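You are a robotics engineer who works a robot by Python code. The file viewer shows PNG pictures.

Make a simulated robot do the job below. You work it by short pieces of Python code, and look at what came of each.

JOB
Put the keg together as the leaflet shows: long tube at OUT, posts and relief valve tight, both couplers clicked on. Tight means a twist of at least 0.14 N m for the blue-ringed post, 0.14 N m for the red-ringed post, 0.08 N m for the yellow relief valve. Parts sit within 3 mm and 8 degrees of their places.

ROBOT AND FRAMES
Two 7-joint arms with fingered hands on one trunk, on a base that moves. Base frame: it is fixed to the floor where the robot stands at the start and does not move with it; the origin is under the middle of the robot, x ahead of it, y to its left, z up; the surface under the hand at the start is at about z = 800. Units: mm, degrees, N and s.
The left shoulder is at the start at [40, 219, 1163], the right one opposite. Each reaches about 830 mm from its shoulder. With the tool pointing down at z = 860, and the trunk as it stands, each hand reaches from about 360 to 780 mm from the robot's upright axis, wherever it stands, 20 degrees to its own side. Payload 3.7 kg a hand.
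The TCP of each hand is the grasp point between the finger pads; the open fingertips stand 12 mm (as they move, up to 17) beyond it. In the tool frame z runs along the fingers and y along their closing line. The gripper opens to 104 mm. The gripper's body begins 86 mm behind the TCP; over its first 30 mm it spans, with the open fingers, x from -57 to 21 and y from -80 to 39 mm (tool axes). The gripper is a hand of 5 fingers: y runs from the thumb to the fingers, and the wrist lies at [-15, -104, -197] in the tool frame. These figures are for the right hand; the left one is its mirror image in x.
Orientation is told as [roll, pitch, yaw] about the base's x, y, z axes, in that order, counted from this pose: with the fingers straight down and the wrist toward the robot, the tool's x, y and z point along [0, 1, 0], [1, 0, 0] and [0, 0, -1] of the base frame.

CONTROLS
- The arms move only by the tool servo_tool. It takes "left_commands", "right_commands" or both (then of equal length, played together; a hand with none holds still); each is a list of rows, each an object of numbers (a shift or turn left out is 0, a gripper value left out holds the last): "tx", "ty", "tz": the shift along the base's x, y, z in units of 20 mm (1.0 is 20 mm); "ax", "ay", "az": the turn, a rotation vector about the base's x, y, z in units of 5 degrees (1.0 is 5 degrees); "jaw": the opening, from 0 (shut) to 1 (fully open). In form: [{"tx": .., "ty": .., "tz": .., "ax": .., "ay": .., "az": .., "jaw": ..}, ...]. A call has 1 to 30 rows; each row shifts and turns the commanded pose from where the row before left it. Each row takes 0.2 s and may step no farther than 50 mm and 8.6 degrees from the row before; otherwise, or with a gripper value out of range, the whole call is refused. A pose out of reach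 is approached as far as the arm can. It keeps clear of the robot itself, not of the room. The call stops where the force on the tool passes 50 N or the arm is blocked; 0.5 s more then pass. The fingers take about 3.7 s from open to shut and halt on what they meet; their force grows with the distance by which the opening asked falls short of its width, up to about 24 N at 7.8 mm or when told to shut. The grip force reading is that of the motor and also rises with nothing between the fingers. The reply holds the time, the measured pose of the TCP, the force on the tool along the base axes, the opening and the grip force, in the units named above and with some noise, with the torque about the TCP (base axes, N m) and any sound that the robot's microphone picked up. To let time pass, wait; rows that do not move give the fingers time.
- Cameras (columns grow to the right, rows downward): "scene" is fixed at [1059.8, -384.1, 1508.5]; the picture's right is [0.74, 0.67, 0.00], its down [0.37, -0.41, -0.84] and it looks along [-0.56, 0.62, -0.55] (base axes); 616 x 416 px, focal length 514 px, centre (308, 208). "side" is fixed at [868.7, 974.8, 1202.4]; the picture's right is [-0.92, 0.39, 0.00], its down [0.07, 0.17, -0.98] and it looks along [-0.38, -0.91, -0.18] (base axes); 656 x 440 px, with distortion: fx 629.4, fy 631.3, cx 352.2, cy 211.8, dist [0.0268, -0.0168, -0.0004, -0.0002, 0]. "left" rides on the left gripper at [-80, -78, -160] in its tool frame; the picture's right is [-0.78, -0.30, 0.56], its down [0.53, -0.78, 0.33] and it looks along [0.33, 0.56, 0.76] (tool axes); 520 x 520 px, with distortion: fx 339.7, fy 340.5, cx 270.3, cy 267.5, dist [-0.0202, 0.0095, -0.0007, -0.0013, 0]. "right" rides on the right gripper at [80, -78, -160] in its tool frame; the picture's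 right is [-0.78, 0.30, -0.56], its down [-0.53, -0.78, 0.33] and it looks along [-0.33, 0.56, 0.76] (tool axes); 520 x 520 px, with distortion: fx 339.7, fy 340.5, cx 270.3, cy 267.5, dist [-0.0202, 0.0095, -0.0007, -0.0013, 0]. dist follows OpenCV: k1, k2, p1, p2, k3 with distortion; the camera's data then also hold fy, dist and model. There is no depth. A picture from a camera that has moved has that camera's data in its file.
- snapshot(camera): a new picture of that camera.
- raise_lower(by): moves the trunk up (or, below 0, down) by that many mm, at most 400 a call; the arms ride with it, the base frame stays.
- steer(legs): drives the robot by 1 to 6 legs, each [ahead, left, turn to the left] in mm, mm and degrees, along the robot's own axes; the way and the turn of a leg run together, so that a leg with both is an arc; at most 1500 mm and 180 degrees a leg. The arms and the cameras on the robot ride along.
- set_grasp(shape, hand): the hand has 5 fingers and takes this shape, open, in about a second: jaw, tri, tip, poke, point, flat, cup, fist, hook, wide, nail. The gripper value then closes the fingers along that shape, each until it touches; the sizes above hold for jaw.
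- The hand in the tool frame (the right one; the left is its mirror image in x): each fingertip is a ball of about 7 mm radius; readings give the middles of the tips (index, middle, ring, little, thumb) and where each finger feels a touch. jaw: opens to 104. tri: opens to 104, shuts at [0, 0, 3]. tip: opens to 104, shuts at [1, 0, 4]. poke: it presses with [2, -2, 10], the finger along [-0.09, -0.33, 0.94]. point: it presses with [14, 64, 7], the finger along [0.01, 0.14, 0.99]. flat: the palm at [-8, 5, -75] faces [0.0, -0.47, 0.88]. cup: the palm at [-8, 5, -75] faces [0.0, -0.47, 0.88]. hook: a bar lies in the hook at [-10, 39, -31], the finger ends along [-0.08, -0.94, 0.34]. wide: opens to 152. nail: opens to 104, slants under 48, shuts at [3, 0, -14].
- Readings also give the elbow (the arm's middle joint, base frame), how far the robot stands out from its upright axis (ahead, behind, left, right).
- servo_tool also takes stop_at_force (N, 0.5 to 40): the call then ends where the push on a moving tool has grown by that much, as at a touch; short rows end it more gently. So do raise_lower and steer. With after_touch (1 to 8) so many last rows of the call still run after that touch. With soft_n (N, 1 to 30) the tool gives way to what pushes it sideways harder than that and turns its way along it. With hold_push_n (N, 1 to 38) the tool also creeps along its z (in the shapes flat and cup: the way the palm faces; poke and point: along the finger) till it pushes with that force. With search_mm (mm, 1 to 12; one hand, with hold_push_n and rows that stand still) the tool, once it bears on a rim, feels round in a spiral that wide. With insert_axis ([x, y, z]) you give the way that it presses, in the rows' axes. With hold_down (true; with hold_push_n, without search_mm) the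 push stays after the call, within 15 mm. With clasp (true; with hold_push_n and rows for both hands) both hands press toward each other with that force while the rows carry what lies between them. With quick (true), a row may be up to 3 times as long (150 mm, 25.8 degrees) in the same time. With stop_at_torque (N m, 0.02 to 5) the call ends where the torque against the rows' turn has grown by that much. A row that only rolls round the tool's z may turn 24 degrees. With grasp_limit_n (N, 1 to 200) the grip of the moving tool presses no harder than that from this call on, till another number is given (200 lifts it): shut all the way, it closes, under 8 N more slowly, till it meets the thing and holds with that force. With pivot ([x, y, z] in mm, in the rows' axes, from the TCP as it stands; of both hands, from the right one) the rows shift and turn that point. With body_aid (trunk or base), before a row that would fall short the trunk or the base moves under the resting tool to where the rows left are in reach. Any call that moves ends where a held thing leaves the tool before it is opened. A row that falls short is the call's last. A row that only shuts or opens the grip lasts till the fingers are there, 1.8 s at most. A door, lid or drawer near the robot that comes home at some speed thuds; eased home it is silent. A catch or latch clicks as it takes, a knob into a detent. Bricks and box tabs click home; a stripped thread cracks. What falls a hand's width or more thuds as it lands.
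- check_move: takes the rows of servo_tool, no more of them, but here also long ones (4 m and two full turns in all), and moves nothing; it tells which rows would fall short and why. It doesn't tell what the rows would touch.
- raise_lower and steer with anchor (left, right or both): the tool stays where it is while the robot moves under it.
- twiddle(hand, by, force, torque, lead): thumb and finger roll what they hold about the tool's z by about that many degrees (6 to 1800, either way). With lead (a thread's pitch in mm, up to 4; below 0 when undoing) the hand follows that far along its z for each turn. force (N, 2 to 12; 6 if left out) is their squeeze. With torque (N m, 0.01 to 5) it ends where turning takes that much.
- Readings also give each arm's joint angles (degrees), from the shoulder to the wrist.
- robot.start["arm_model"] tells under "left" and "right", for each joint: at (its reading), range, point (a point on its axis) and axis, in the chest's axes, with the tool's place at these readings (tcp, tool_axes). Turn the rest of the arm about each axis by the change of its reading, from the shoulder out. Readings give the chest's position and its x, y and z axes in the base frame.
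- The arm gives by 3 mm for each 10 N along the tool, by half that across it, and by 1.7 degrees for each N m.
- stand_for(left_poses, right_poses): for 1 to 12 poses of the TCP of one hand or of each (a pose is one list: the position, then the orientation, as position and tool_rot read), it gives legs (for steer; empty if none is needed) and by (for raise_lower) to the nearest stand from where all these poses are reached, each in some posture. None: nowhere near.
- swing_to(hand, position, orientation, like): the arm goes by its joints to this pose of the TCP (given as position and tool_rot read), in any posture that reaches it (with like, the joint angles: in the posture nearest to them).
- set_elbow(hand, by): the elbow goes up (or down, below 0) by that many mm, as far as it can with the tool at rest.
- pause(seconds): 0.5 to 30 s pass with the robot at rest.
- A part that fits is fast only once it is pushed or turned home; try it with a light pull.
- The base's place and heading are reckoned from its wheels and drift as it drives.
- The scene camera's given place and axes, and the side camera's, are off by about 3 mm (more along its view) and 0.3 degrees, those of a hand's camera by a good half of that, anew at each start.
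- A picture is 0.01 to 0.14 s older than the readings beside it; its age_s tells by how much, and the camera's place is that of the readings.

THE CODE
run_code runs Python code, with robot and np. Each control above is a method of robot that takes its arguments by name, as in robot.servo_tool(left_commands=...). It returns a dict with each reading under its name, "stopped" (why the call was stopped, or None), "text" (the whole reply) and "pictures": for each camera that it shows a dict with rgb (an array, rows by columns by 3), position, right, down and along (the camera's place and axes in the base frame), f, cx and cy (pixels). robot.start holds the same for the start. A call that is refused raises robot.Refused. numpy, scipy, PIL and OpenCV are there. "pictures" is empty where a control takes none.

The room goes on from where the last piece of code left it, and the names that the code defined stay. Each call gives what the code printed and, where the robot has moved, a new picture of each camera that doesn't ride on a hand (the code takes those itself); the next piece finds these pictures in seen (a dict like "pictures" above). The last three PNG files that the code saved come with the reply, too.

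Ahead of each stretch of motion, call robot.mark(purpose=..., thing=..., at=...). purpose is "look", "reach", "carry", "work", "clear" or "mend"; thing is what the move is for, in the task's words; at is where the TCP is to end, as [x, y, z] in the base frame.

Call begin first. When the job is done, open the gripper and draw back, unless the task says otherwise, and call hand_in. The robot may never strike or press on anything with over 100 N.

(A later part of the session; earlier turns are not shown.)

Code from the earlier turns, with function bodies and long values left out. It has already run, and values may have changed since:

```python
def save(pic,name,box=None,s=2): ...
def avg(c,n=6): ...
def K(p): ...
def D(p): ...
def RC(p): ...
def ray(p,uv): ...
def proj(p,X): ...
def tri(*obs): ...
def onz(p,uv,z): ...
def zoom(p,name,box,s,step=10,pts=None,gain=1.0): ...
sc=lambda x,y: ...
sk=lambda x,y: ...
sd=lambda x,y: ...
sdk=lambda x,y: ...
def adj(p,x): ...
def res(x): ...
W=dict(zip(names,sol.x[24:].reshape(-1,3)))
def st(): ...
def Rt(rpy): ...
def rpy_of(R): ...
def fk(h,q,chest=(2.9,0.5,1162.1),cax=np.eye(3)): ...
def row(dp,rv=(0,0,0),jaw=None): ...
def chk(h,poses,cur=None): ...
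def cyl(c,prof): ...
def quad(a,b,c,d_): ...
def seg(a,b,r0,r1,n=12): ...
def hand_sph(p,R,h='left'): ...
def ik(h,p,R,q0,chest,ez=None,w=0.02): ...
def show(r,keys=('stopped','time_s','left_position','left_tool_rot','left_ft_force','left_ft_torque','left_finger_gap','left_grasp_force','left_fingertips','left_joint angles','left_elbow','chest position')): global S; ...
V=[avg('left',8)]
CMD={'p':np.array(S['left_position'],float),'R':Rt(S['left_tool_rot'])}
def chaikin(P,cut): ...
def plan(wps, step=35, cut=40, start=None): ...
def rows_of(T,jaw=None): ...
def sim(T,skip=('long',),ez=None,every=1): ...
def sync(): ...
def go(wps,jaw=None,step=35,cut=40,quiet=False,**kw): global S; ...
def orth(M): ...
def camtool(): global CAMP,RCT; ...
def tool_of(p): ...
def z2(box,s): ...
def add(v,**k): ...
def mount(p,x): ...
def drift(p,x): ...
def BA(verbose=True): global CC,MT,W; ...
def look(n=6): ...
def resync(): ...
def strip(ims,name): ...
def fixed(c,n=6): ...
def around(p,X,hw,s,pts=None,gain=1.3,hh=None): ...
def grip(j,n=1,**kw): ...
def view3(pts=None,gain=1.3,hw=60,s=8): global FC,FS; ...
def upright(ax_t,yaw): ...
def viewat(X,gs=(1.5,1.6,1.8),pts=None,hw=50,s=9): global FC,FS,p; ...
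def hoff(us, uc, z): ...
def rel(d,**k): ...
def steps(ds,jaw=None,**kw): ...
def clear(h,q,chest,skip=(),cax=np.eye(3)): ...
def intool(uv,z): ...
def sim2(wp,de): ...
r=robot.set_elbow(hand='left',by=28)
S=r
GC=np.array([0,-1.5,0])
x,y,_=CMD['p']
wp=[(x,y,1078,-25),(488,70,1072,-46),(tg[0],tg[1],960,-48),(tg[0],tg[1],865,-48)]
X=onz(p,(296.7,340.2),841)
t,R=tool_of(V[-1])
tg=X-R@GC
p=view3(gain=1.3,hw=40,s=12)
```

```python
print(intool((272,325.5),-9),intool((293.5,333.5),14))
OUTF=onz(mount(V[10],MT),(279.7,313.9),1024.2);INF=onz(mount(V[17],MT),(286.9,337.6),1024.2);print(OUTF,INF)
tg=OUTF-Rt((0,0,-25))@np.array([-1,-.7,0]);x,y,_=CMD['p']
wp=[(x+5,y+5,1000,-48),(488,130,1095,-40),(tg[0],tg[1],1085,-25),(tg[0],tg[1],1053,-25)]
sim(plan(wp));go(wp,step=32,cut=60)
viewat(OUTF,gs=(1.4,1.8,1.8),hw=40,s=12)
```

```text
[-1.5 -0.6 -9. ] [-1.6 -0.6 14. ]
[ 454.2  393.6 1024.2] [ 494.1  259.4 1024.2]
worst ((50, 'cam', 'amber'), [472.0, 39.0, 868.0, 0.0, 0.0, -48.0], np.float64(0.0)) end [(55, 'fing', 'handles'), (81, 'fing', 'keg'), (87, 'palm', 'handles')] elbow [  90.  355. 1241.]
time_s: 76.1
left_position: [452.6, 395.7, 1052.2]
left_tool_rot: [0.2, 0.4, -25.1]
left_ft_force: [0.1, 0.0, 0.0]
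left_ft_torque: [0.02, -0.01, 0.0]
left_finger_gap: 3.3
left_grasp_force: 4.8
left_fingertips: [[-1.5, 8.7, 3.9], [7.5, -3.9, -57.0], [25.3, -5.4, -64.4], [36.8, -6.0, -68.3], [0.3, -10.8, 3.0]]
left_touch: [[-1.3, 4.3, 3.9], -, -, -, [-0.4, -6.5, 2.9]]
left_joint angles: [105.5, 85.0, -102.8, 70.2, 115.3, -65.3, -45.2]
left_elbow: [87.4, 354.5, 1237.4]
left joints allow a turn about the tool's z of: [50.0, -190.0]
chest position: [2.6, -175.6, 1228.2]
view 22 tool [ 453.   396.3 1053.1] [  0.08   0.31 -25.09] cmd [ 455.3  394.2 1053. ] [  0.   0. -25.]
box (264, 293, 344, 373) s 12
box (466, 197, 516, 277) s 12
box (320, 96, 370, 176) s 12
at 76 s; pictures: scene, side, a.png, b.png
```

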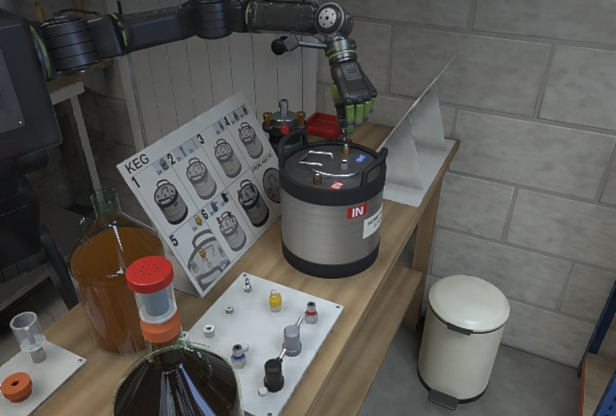

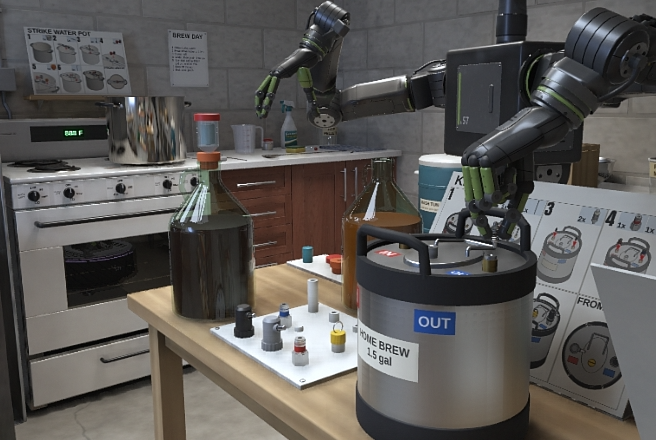

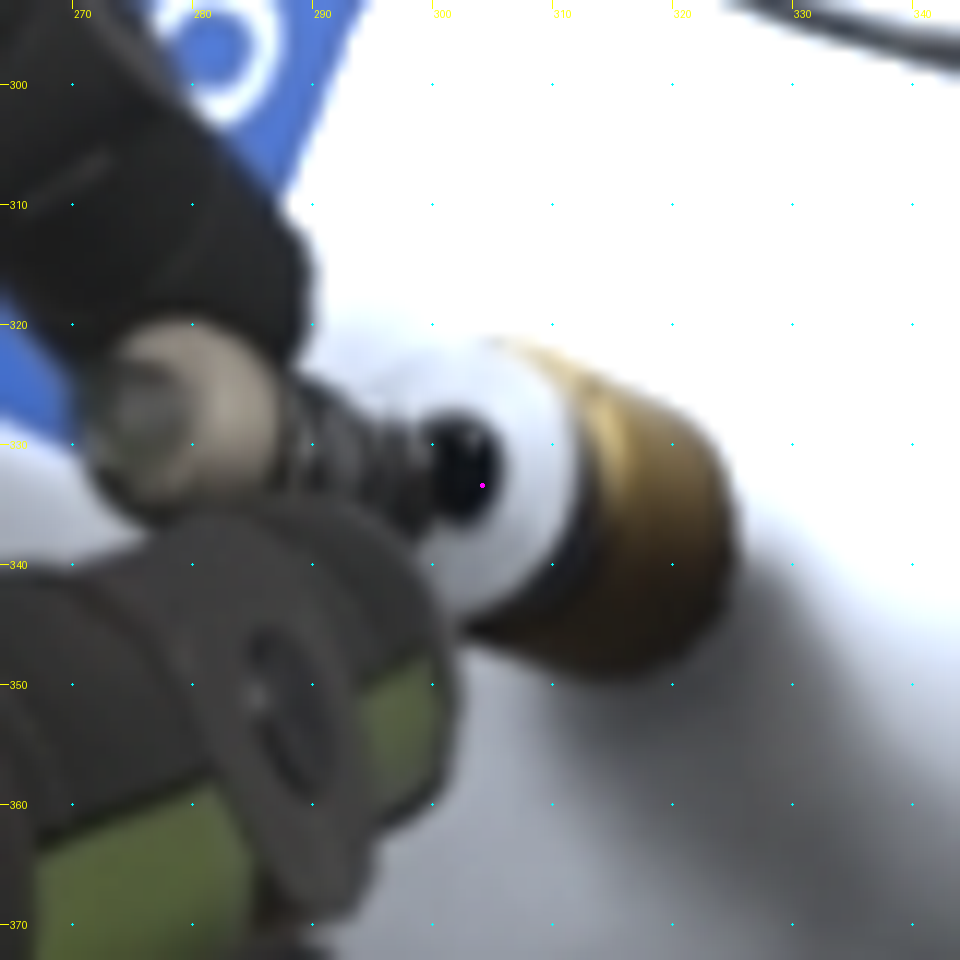

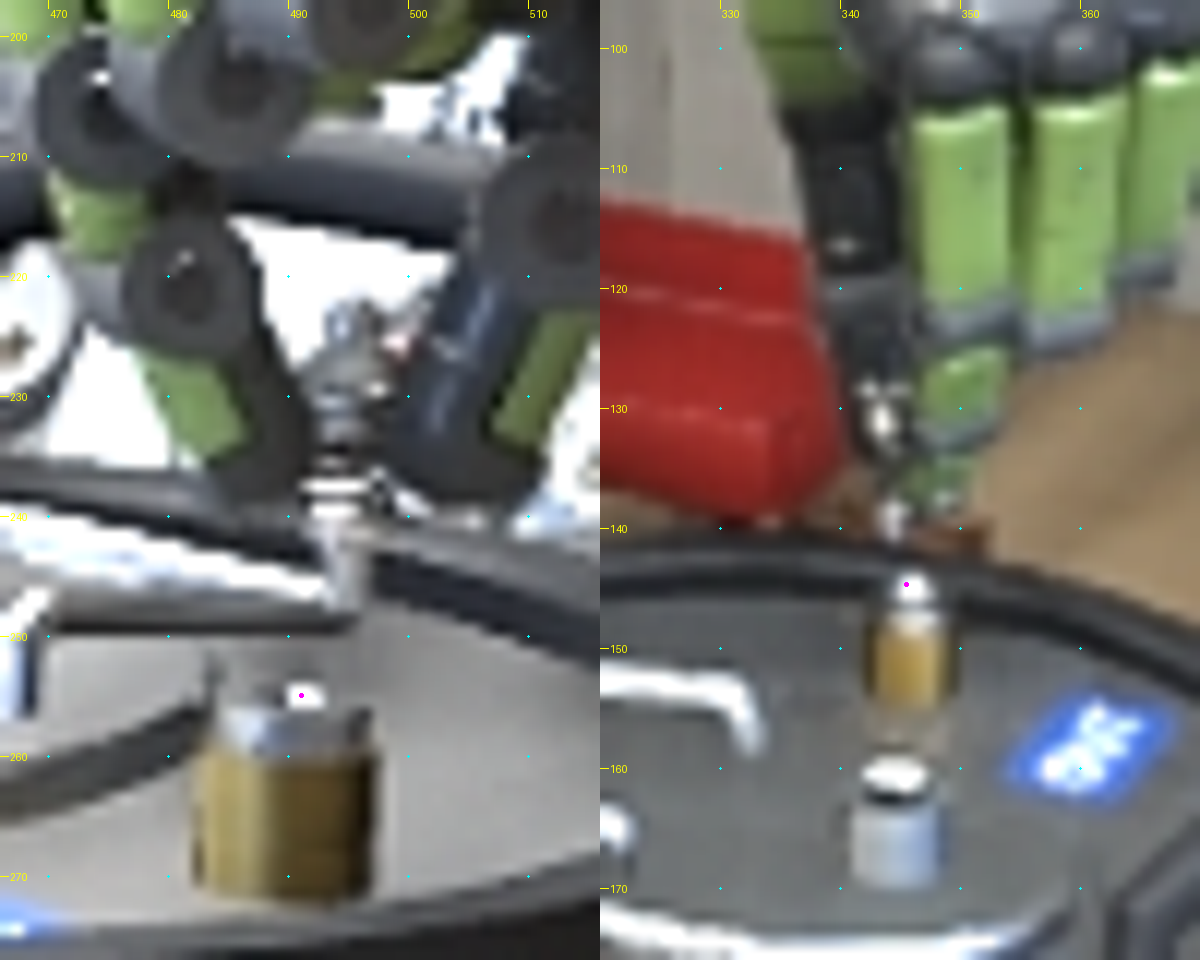

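```python
t,R=tool_of(V[-1]);h=intool((301.6,332),t[2]-1024.2);d1=R@(h-[-1.6,-.6,h[2]]);print(h,d1)
d2=hoff(490.2,346,1024)-hoff(494.4,344.6,1034);print(d2)
d_=(d1[:2]+d2)/2
steps([(d_[0]/2,d_[1]/2,-2.5),(d_[0]/2,d_[1]/2,-2.5)])
viewat(OUTF,gs=(1.4,1.8,1.8),hw=40,s=12)
```

```text
[-0.6  4.1 28.9] [ 4.68059375 -1.08694405 -0.0243883 ]
[ 4.79121992 -0.63217766]
time_s: 76.7
left_position: [458.4, 394.4, 1047.3]
left_tool_rot: [0.1, 0.2, -25.0]
left_ft_force: [1.2, 0.4, 0.4]
left_ft_torque: [0.03, 0.02, 0.01]
left_finger_gap: 3.3
left_grasp_force: 5.0
left_fingertips: [[-1.5, 8.7, 3.9], [7.5, -3.9, -57.0], [25.3, -5.4, -64.4], [36.8, -6.0, -68.3], [0.3, -10.8, 3.0]]
left_touch: [[-0.6, 4.6, 4.3], -, -, -, [-1.7, -6.8, 2.7]]
left_joint angles: [104.5, 83.8, -103.1, 69.2, 116.1, -64.2, -45.6]
left_elbow: [90.4, 355.6, 1237.2]
left joints allow a turn about the tool's z of: [50.0, -190.0]
chest position: [2.9, -175.6, 1228.2]
view 23 tool [ 460.   393.8 1047.8] [  0.06   0.34 -25.15] cmd [ 460.   393.4 1048. ] [  0.   0. -25.]
box (265, 302, 345, 382) s 12
box (466, 197, 516, 277) s 12
box (320, 96, 370, 176) s 12
at 77 s; pictures: scene, side, a.png, b.png
```

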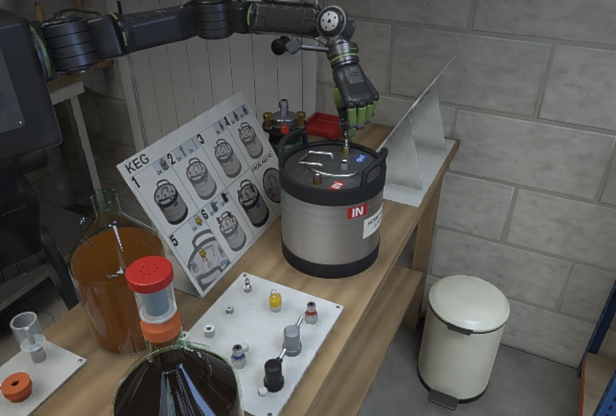

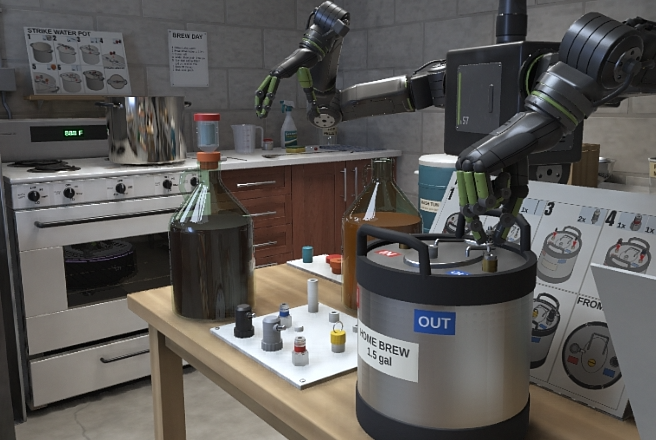

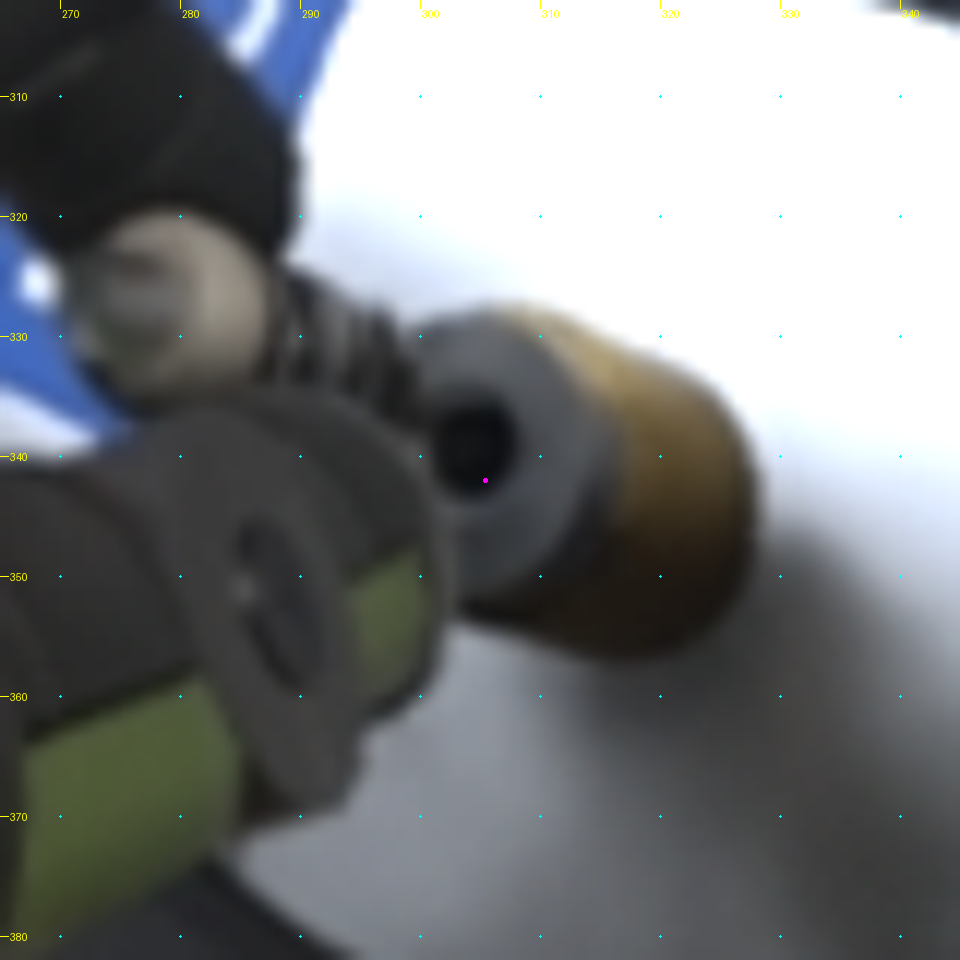

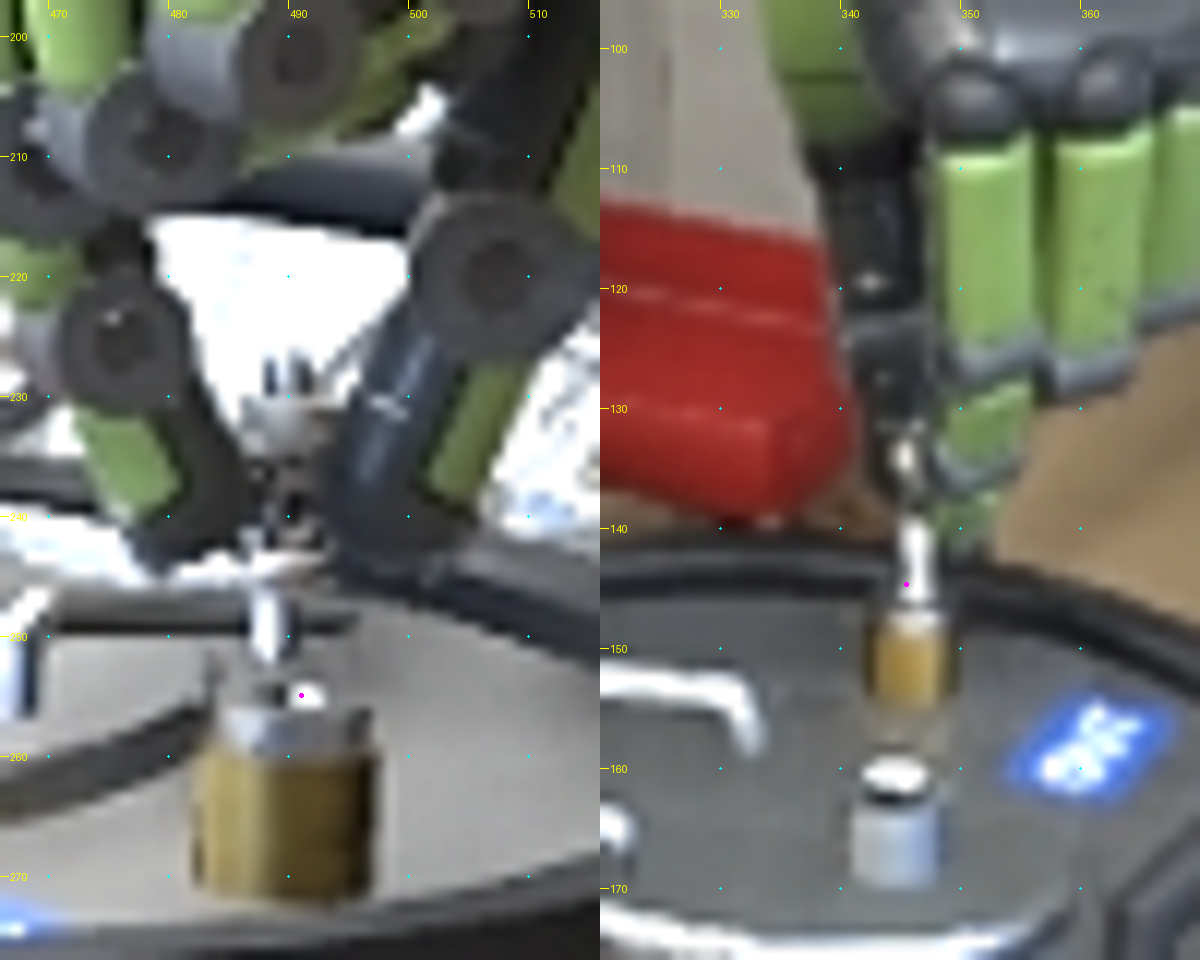

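```python
t,R=tool_of(V[-1]);h=intool((304,338.8),24);d1=R@(h-[-1.6,-.6,h[2]]);print(h,d1)
d2=hoff(490.2,346,1024)-hoff(488.9,346.3,1028);print(d2)
d_=(d1[:2]+d2)/2*.8
steps([(d_[0],d_[1],-.5),(0,0,-1),(0,0,-1.5),(0,0,-1.5),(0,0,-1.5)],stop_at_force=1.5)
viewat(OUTF,gs=(1.4,1.8,1.8),hw=40,s=12)
```

```text
[-2.5 -2.6 24. ] [-2.19285877  0.03537723  0.01090278]
[-1.3338053   0.87901542]
time_s: 78.2
left_position: [456.8, 393.0, 1040.4]
left_tool_rot: [0.2, 0.3, -25.1]
left_ft_force: [0.5, -0.2, -0.2]
left_ft_torque: [-0.01, -0.03, 0.03]
left_finger_gap: 3.3
left_grasp_force: 4.3
left_fingertips: [[-1.5, 8.7, 3.9], [7.5, -3.9, -57.0], [25.3, -5.4, -64.4], [36.8, -6.0, -68.3], [0.3, -10.8, 3.0]]
left_touch: [[-0.8, 3.2, 4.5], -, -, -, [-0.9, -5.4, 2.6]]
left_joint angles: [103.7, 84.2, -103.3, 69.7, 116.5, -63.2, -46.0]
left_elbow: [90.5, 356.3, 1236.5]
left joints allow a turn about the tool's z of: [50.0, -190.0]
chest position: [2.7, -175.6, 1228.2]
view 24 tool [ 458.9  394.5 1039.7] [  0.15   0.3  -25.15] cmd [ 458.6  393.7 1042. ] [  0.   0. -25.]
box (258, 297, 338, 377) s 12
box (466, 197, 516, 277) s 12
box (320, 96, 370, 176) s 12
at 78 s; pictures: scene, side, a.png, b.png
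```

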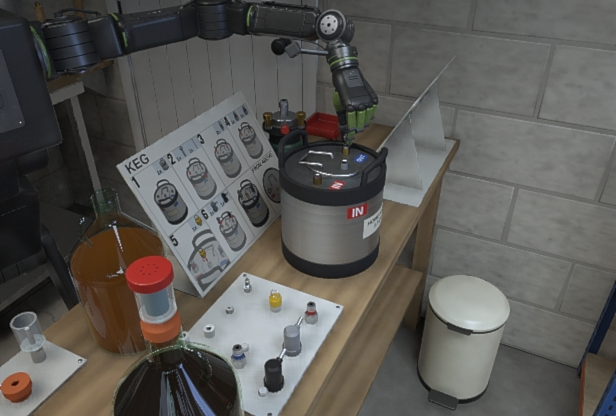

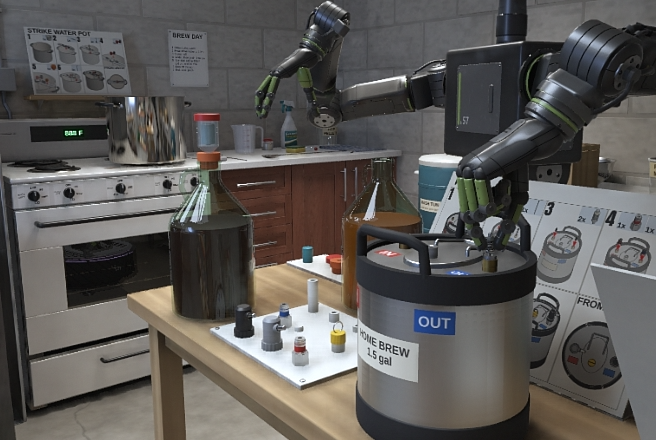

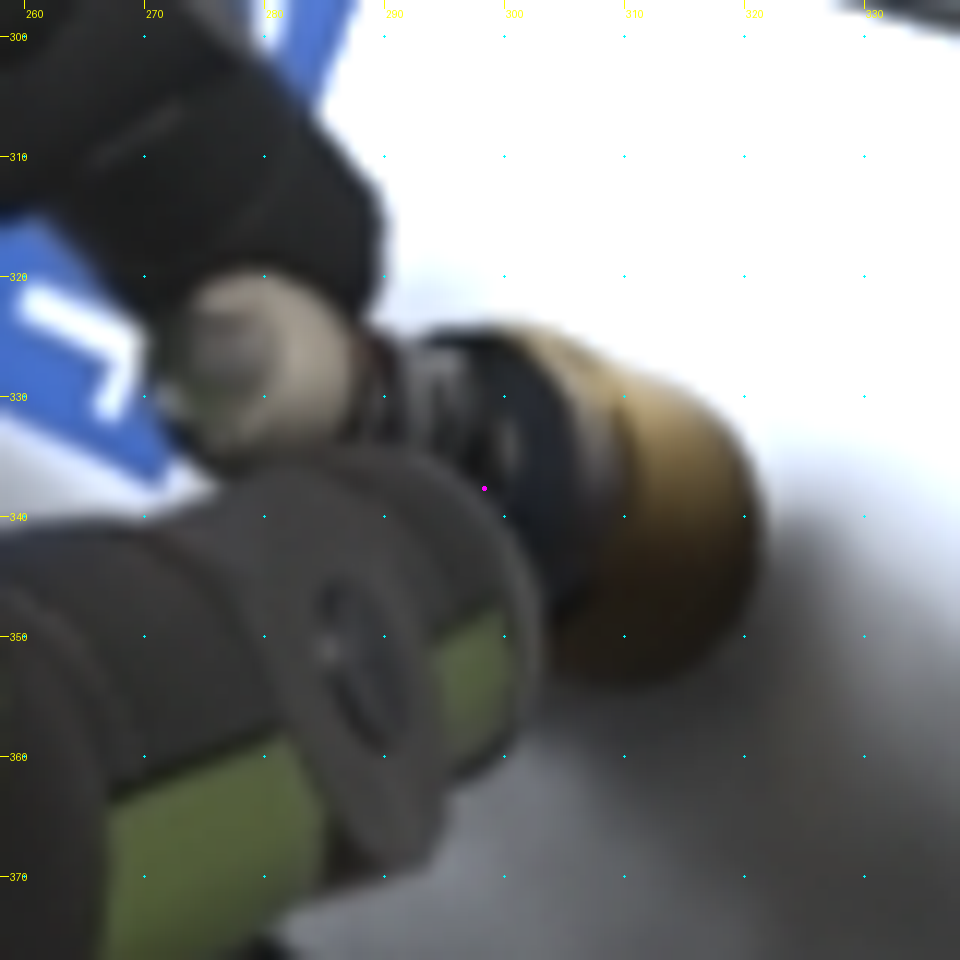

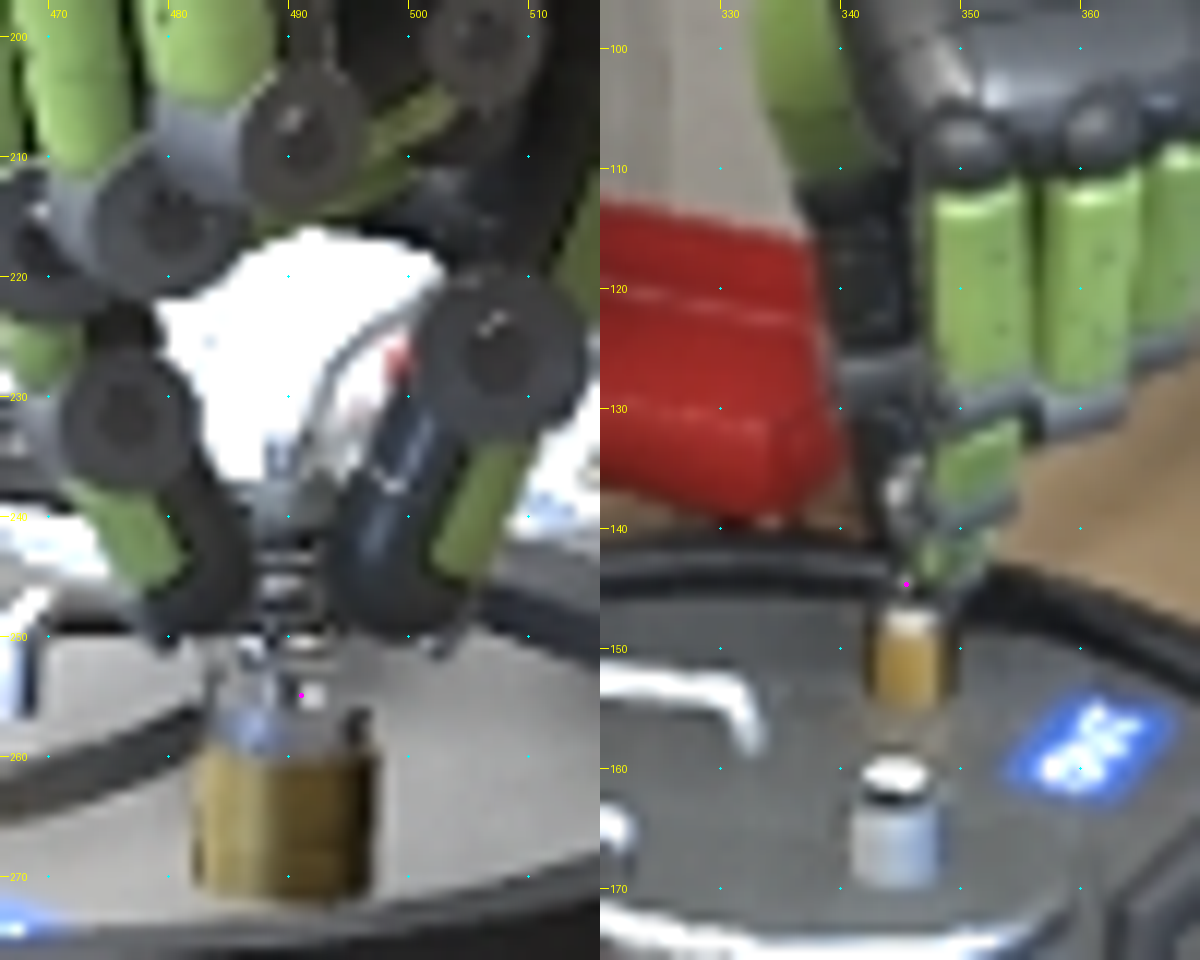

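```python
steps([(-.6,.2,-1),(0,0,-1),(0,0,-1),(0,0,-.7)],stop_at_force=1.5)
robot.mark(purpose='clear',thing='poppet',at=[457,394,1080])
grip(0.23)
viewat(OUTF,gs=(1.4,1.8,1.8),hw=40,s=12)
```

```text
time_s: 79.3
left_position: [455.1, 395.3, 1036.6]
left_tool_rot: [0.2, 0.4, -25.1]
left_ft_force: [-0.1, 1.1, 0.4]
left_ft_torque: [0.01, 0.0, -0.03]
left_finger_gap: 3.3
left_grasp_force: 4.9
left_fingertips: [[-1.5, 8.7, 3.9], [7.5, -3.9, -57.0], [25.3, -5.4, -64.4], [36.8, -6.0, -68.3], [0.3, -10.8, 3.0]]
left_touch: [[-1.0, 3.9, 4.5], -, -, -, [-1.0, -5.8, 3.1]]
left_joint angles: [103.2, 84.4, -103.4, 69.9, 116.7, -62.7, -46.3]
left_elbow: [86.2, 353.9, 1235.3]
left joints allow a turn about the tool's z of: [50.0, -190.0]
chest position: [2.7, -175.6, 1228.2]
time_s: 80.6
left_position: [454.9, 395.3, 1036.6]
left_tool_rot: [0.1, 0.4, -25.1]
left_ft_force: [0.0, 1.2, -1.3]
left_mean force: [-0.23, 0.08, 0.03]
left_ft_torque: [0.01, 0.03, -0.02]
left_finger_gap: 24.7
left_grasp_force: 0.1
left_fingertips: [[-0.3, 19.1, 3.5], [9.1, -4.1, -49.3], [25.2, -6.4, -56.1], [37.8, -7.6, -63.5], [0.4, -20.0, 3.1]]
left_joint angles: [103.2, 84.4, -103.4, 69.8, 116.7, -62.7, -46.3]
left_elbow: [86.2, 353.9, 1235.3]
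left joints allow a turn about the tool's z of: [50.0, -190.0]
chest position: [2.6, -175.6, 1228.2]
view 25 tool [ 456.2  394.3 1037.7] [  0.09   0.36 -25.11] cmd [ 458.   393.9 1038.3] [  0.   0. -25.]
box (253, 294, 333, 374) s 12
box (466, 197, 516, 277) s 12
box (320, 96, 370, 176) s 12
at 81 s; pictures: scene, side, a.png, b.png
```

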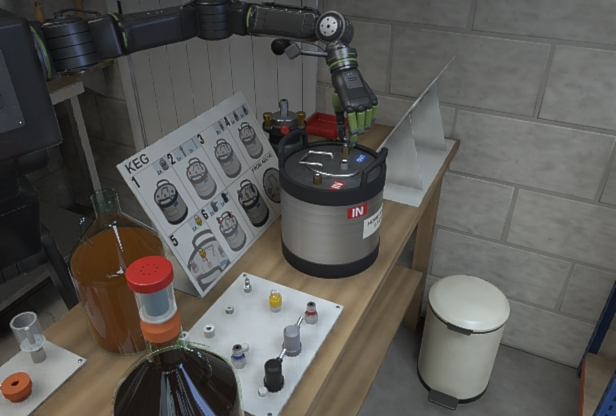

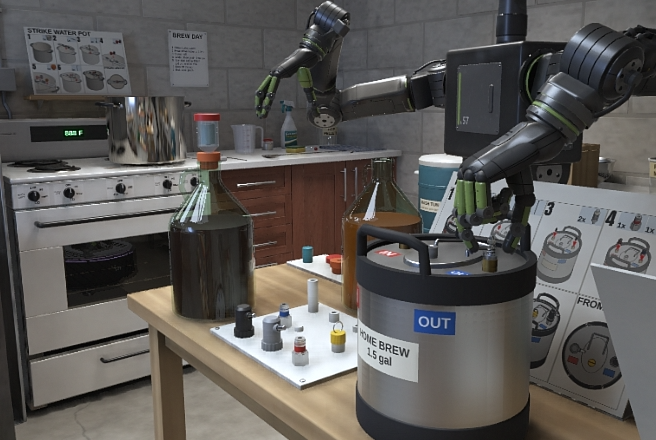

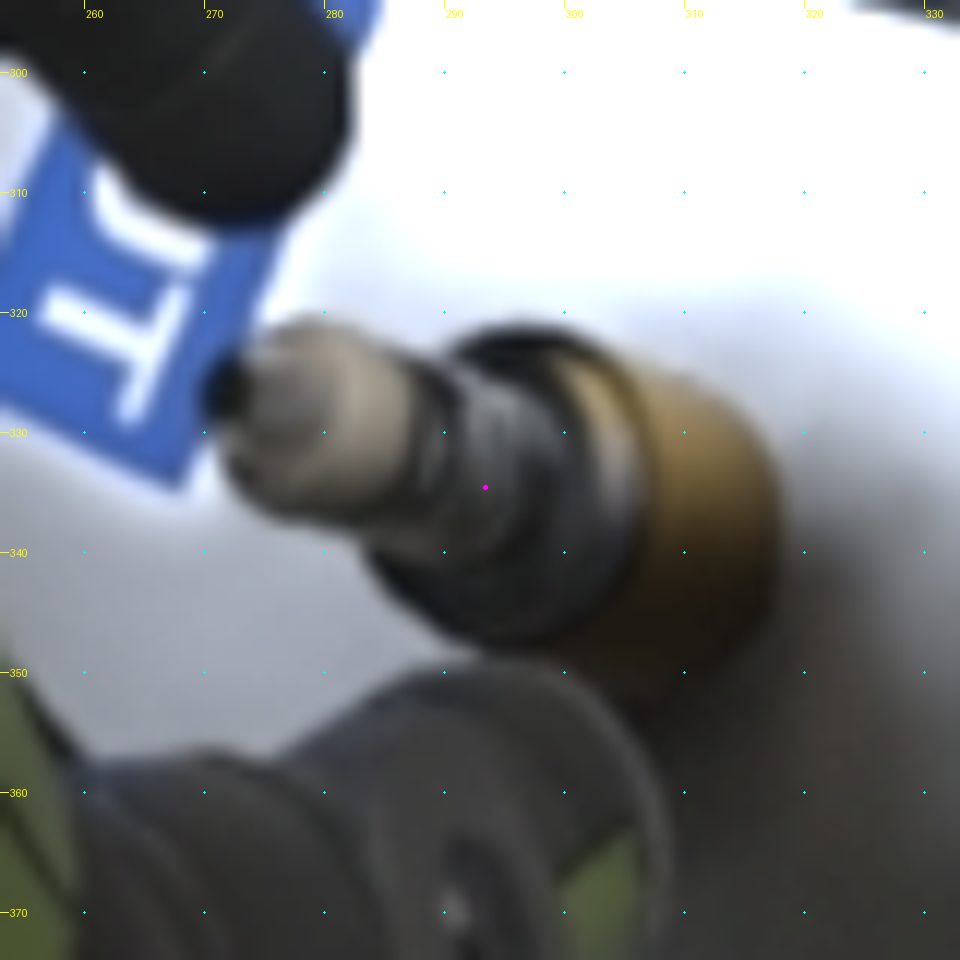

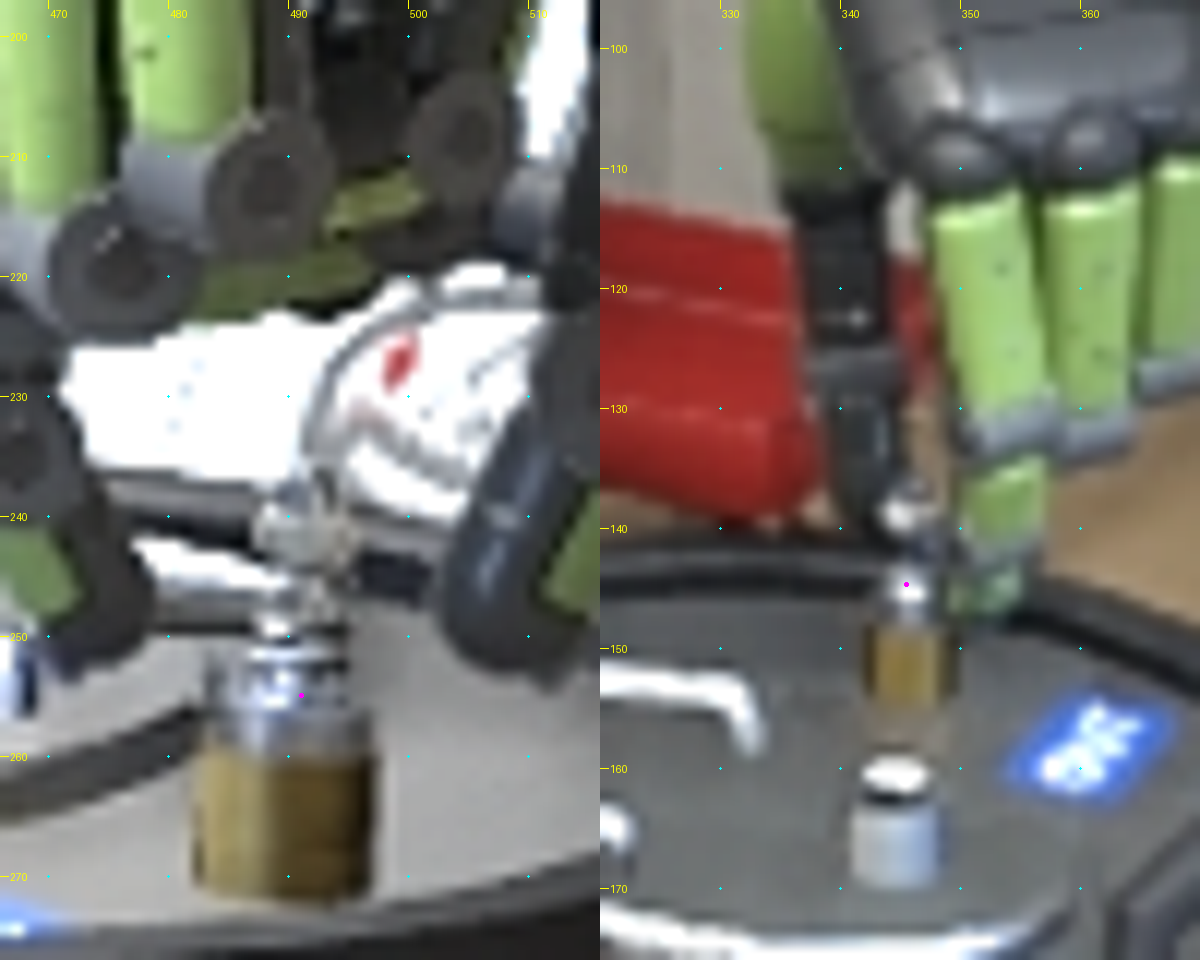

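```python
robot.mark(purpose='reach',thing='poppet',at=[452,101,832])
GC=np.array([-.8,-1.0,0])
tg=W['pop1']-Rt((0,0,-17))@GC
x,y,_=CMD['p']
wp=[(x,y,1092,-25),(478,125,1088,-20),(tg[0]+4,tg[1],980,-17),(tg[0],tg[1],900,-17),(tg[0],tg[1],858,-17)]
sim(plan(wp,cut=35));go(wp,step=32,cut=35)
p=look();print(clear('left',S['left_joint angles'],np.array(S['chest position']),('long',))[:5])
around(p,W['pop1'],40,12,pts=[W['pop1']-[0,0,z] for z in (-1.5,10,20,32.5)],gain=1.1).save('a.png')
```

```text
worst ((43, 'fing', 'handles'), [458.0, 394.0, 1038.0, 0.0, 0.0, -25.0], np.float64(0.0)) end [(49, 'cam', 'amber'), (51, 'cam', 'leaf'), (54, 'palm', 'keg')] elbow [ 174.  329. 1194.]
time_s: 84.8
left_position: [451.3, 103.3, 857.1]
left_tool_rot: [-0.2, 0.0, -17.0]
left_ft_force: [0.3, 0.4, 0.1]
left_ft_torque: [-0.02, 0.02, 0.02]
left_finger_gap: 24.7
left_grasp_force: 0.0
left_fingertips: [[-0.3, 19.1, 3.5], [9.1, -4.0, -47.2], [25.5, -7.3, -55.3], [36.8, -7.8, -61.5], [0.4, -20.0, 3.1]]
left_joint angles: [82.9, 67.2, -116.7, 112.0, 37.4, -33.3, 58.2]
left_elbow: [176.2, 325.5, 1198.7]
left joints allow a turn about the tool's z of: [10.0, -140.0]
chest position: [3.3, -177.7, 1228.4]
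view 26 tool [452.1 101.4 856.6] [ -0.32   0.02 -17.08] cmd [453.1 101.6 858. ] [  0.   0. -17.]
[(49, 'cam', 'amber'), (49, 'cam', 'leaf'), (56, 'palm', 'keg'), (65, 'fore', 'handles'), (66, 'fore', 'leaf')]
box (254, 294, 334, 374) s 12
at 85 s; pictures: scene, side, a.png
```

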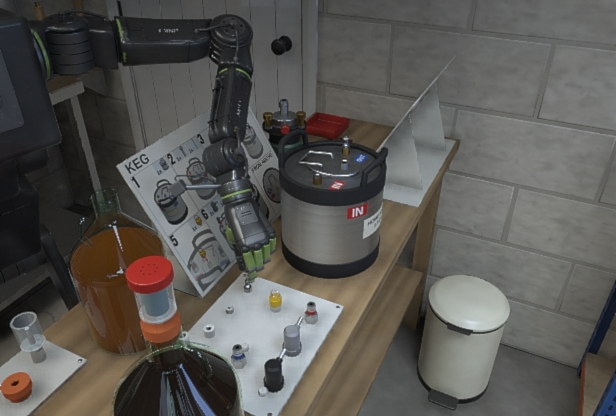

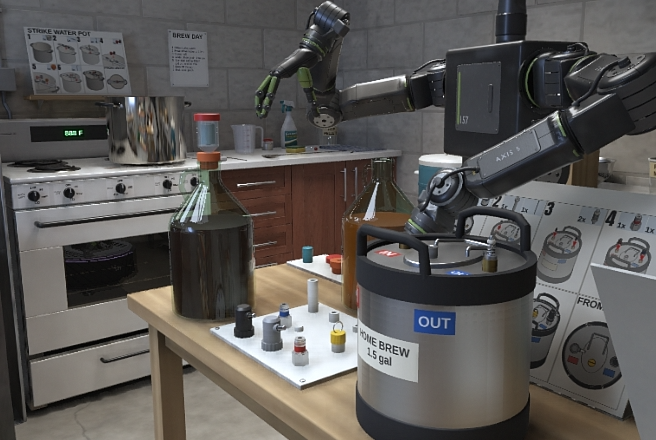

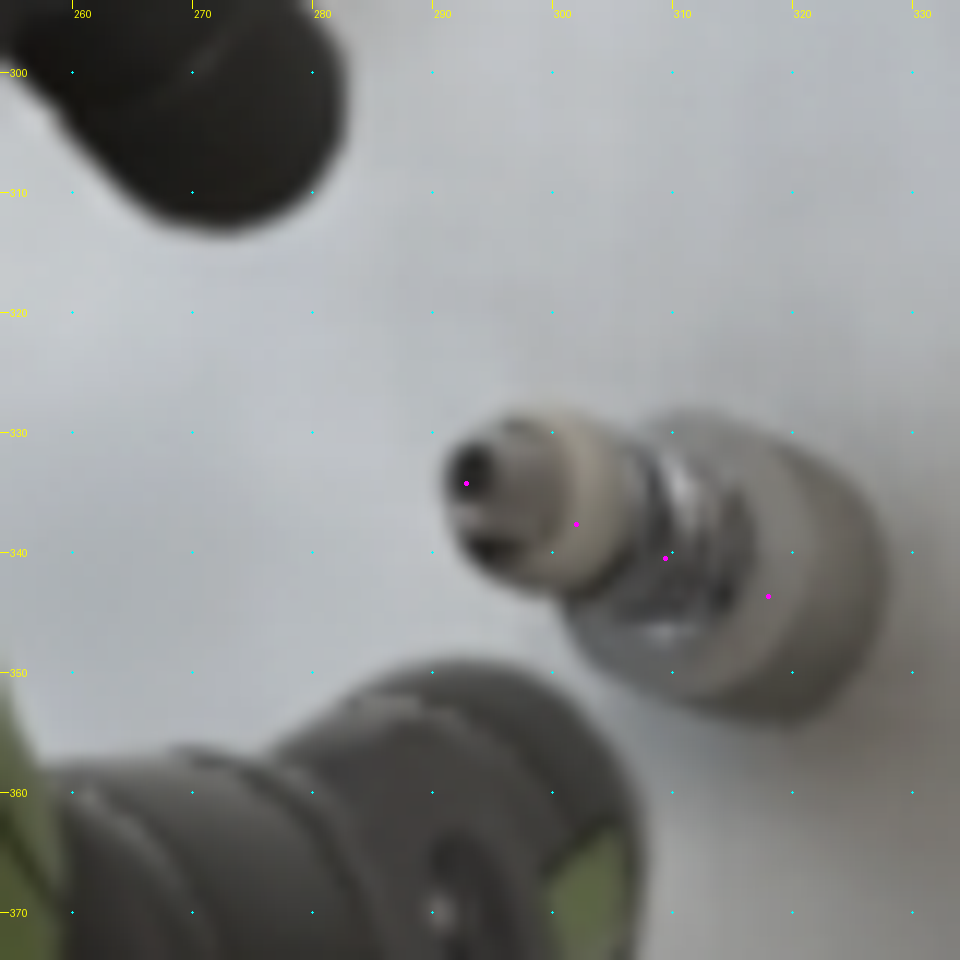

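```python
X=onz(p,(293.3,333.2),841);print(X)
t,R=tool_of(V[-1]);tg=X-R@GC
rel([tg[0]-t[0],tg[1]-t[1],831.5-t[2]],step=12,stop_at_force=4)
p=view3([X],gain=1.3,hw=40,s=12)
```

```text
[452.2 100.5 841. ]
time_s: 86.3
left_position: [453.3, 101.1, 832.7]
left_tool_rot: [-0.1, -0.1, -17.0]
left_ft_force: [0.0, -0.5, -0.3]
left_ft_torque: [0.01, 0.0, 0.0]
left_finger_gap: 24.7
left_grasp_force: 0.1
left_fingertips: [[-0.3, 19.1, 3.5], [9.1, -4.0, -47.2], [25.5, -7.3, -55.3], [36.8, -7.8, -61.5], [0.4, -20.0, 3.1]]
left_joint angles: [78.2, 65.2, -115.3, 108.9, 32.8, -31.6, 61.6]
left_elbow: [183.4, 322.8, 1191.3]
left joints allow a turn about the tool's z of: [20.0, -140.0]
chest position: [3.3, -177.7, 1228.4]
view 27 tool [453.7 101.3 832.5] [ -0.29   0.08 -17.1 ] cmd [454.3 101.1 832.9] [  0.   0. -17.]
box (238, 289, 318, 369) s 12
box (351, 288, 411, 368) s 10
box (218, 241, 278, 321) s 10
at 86 s; pictures: scene, side, a.png, b.png
```

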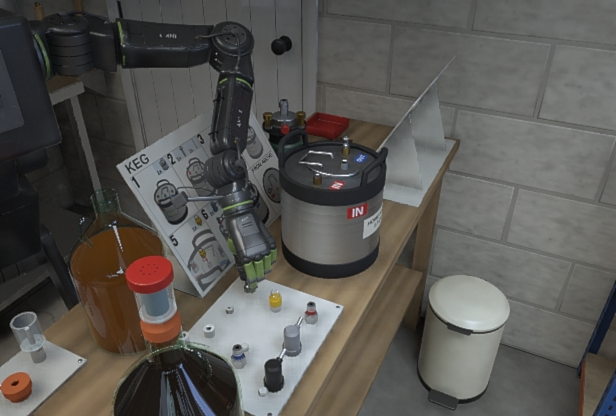

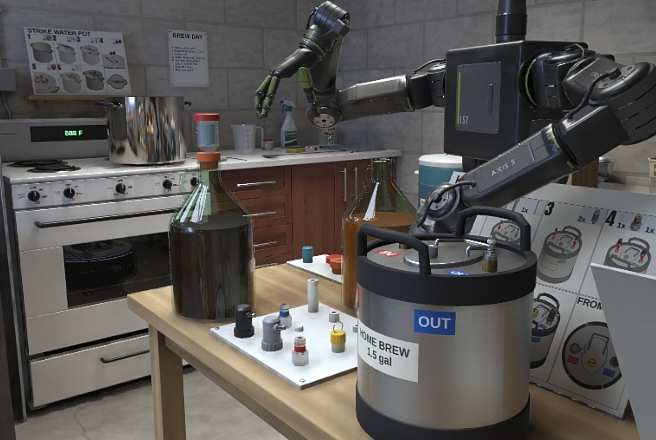

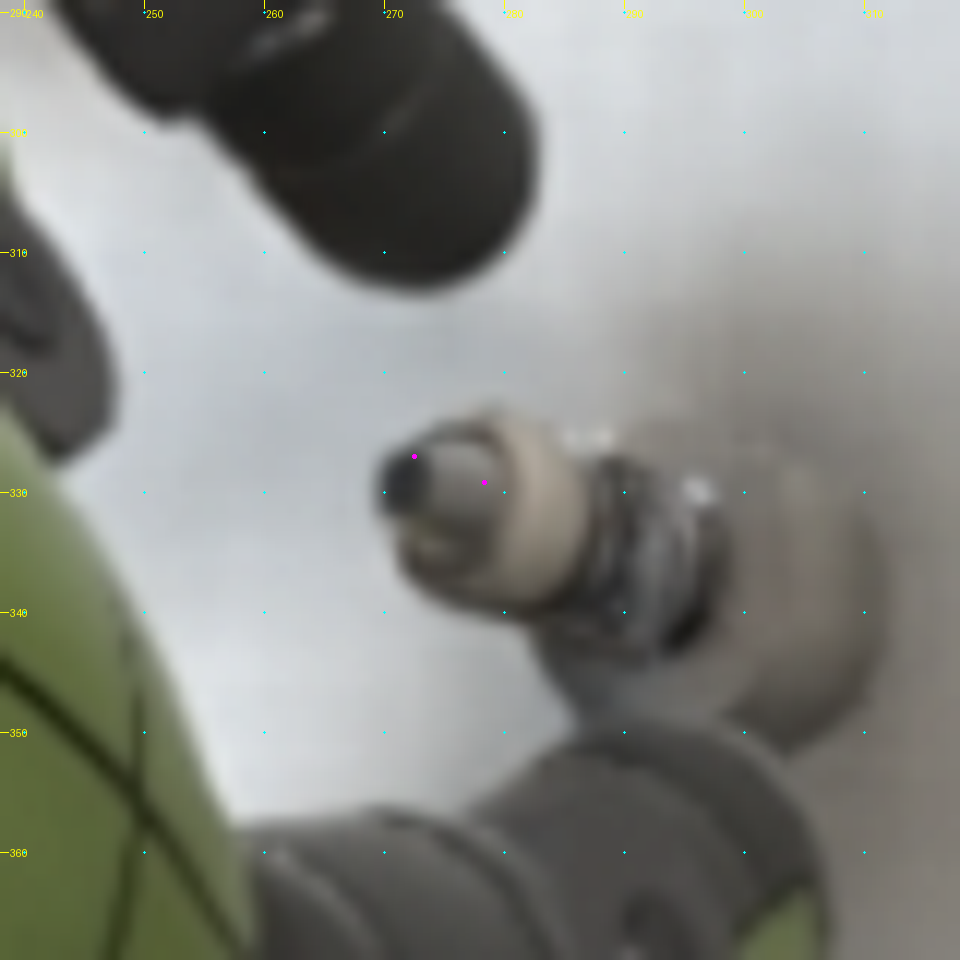

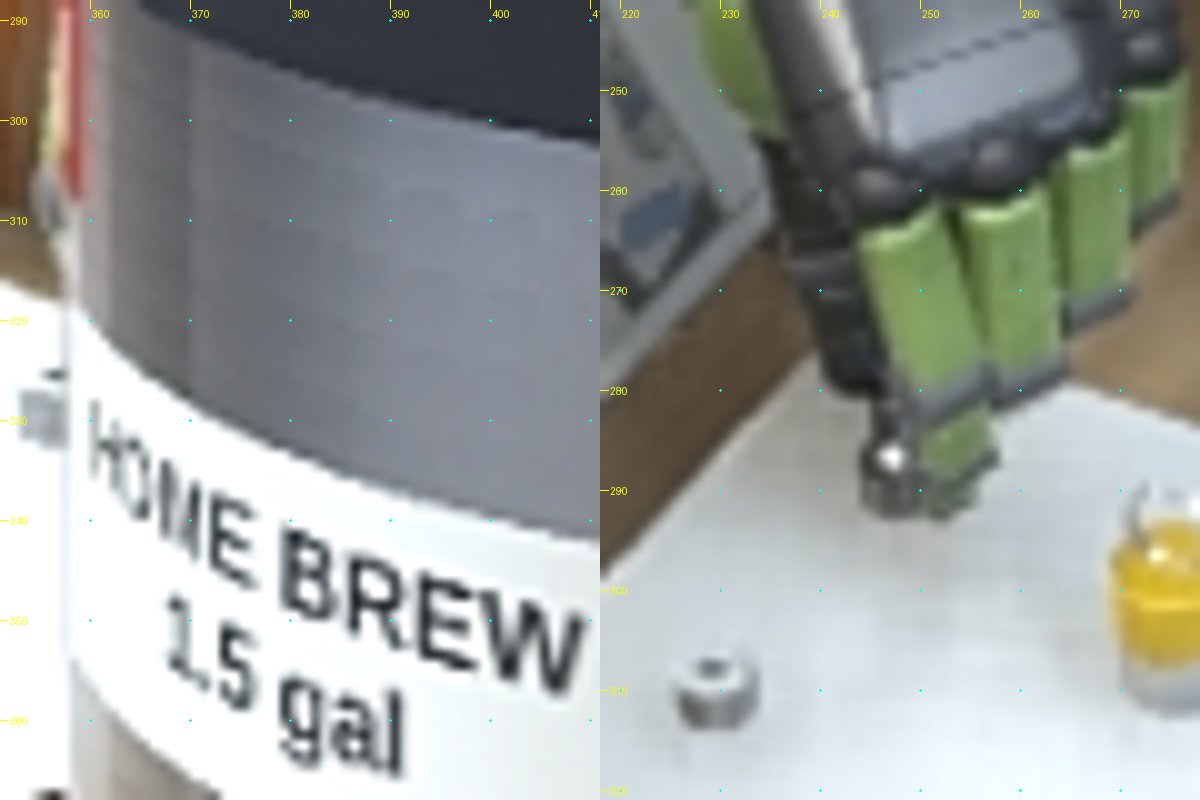

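```python
d_=R@np.array([.4,-1.5,0]);d_[2]=0
r=robot.servo_tool(left_commands=[row(d_,jaw=0.18),{'jaw':0.}],grasp_limit_n=5);show(r);CMD['p']=CMD['p']+d_
robot.mark(purpose='carry',thing='poppet',at=[495,259,1038])
if 'left_touch' in S: rel([0,0,35],step=8)
p=view3(gain=1.3,hw=40,s=12)
```

```text
time_s: 88.8
left_position: [452.0, 103.3, 832.2]
left_tool_rot: [-0.1, -0.1, -17.0]
left_ft_force: [-0.4, 1.3, 2.2]
left_ft_torque: [0.01, 0.02, -0.03]
left_finger_gap: 4.8
left_grasp_force: 4.5
left_fingertips: [[-1.1, 9.2, 4.2], [8.4, -3.1, -54.7], [25.0, -5.9, -63.3], [36.8, -6.7, -67.9], [0.2, -9.8, 2.4]]
left_touch: [[-2.1, 5.3, 4.0], -, -, -, [-0.4, -4.6, 2.8]]
left_joint angles: [78.1, 65.4, -115.3, 108.8, 32.7, -31.4, 61.5]
left_elbow: [181.8, 321.9, 1191.2]
left joints allow a turn about the tool's z of: [20.0, -140.0]
chest position: [3.0, -177.7, 1228.4]
time_s: 90.4
left_position: [452.4, 102.0, 864.5]
left_tool_rot: [-0.1, 0.0, -17.0]
left_ft_force: [0.3, -0.9, -0.8]
left_ft_torque: [-0.02, 0.01, 0.0]
left_finger_gap: 3.3
left_grasp_force: 5.3
left_fingertips: [[-1.1, 10.2, 3.9], [9.0, -2.8, -56.4], [25.5, -5.6, -64.2], [37.2, -5.8, -69.6], [0.2, -9.8, 2.4]]
left_touch: [[-2.3, 4.9, 3.5], -, -, -, [-2.2, -4.3, 3.0]]
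left_joint angles: [86.1, 67.6, -118.6, 113.0, 39.3, -33.8, 57.4]
left_elbow: [174.6, 327.5, 1211.1]
left joints allow a turn about the tool's z of: [10.0, -140.0]
chest position: [3.0, -176.0, 1228.0]
view 28 tool [451.8 101.6 864.8] [ -0.26  -0.   -17.12] cmd [453.  101.9 867.9] [  0.   0. -17.]
box (238, 289, 318, 369) s 12
box (352, 269, 412, 349) s 10
box (216, 228, 276, 308) s 10
at 90 s; pictures: scene, side, a.png, b.png
```

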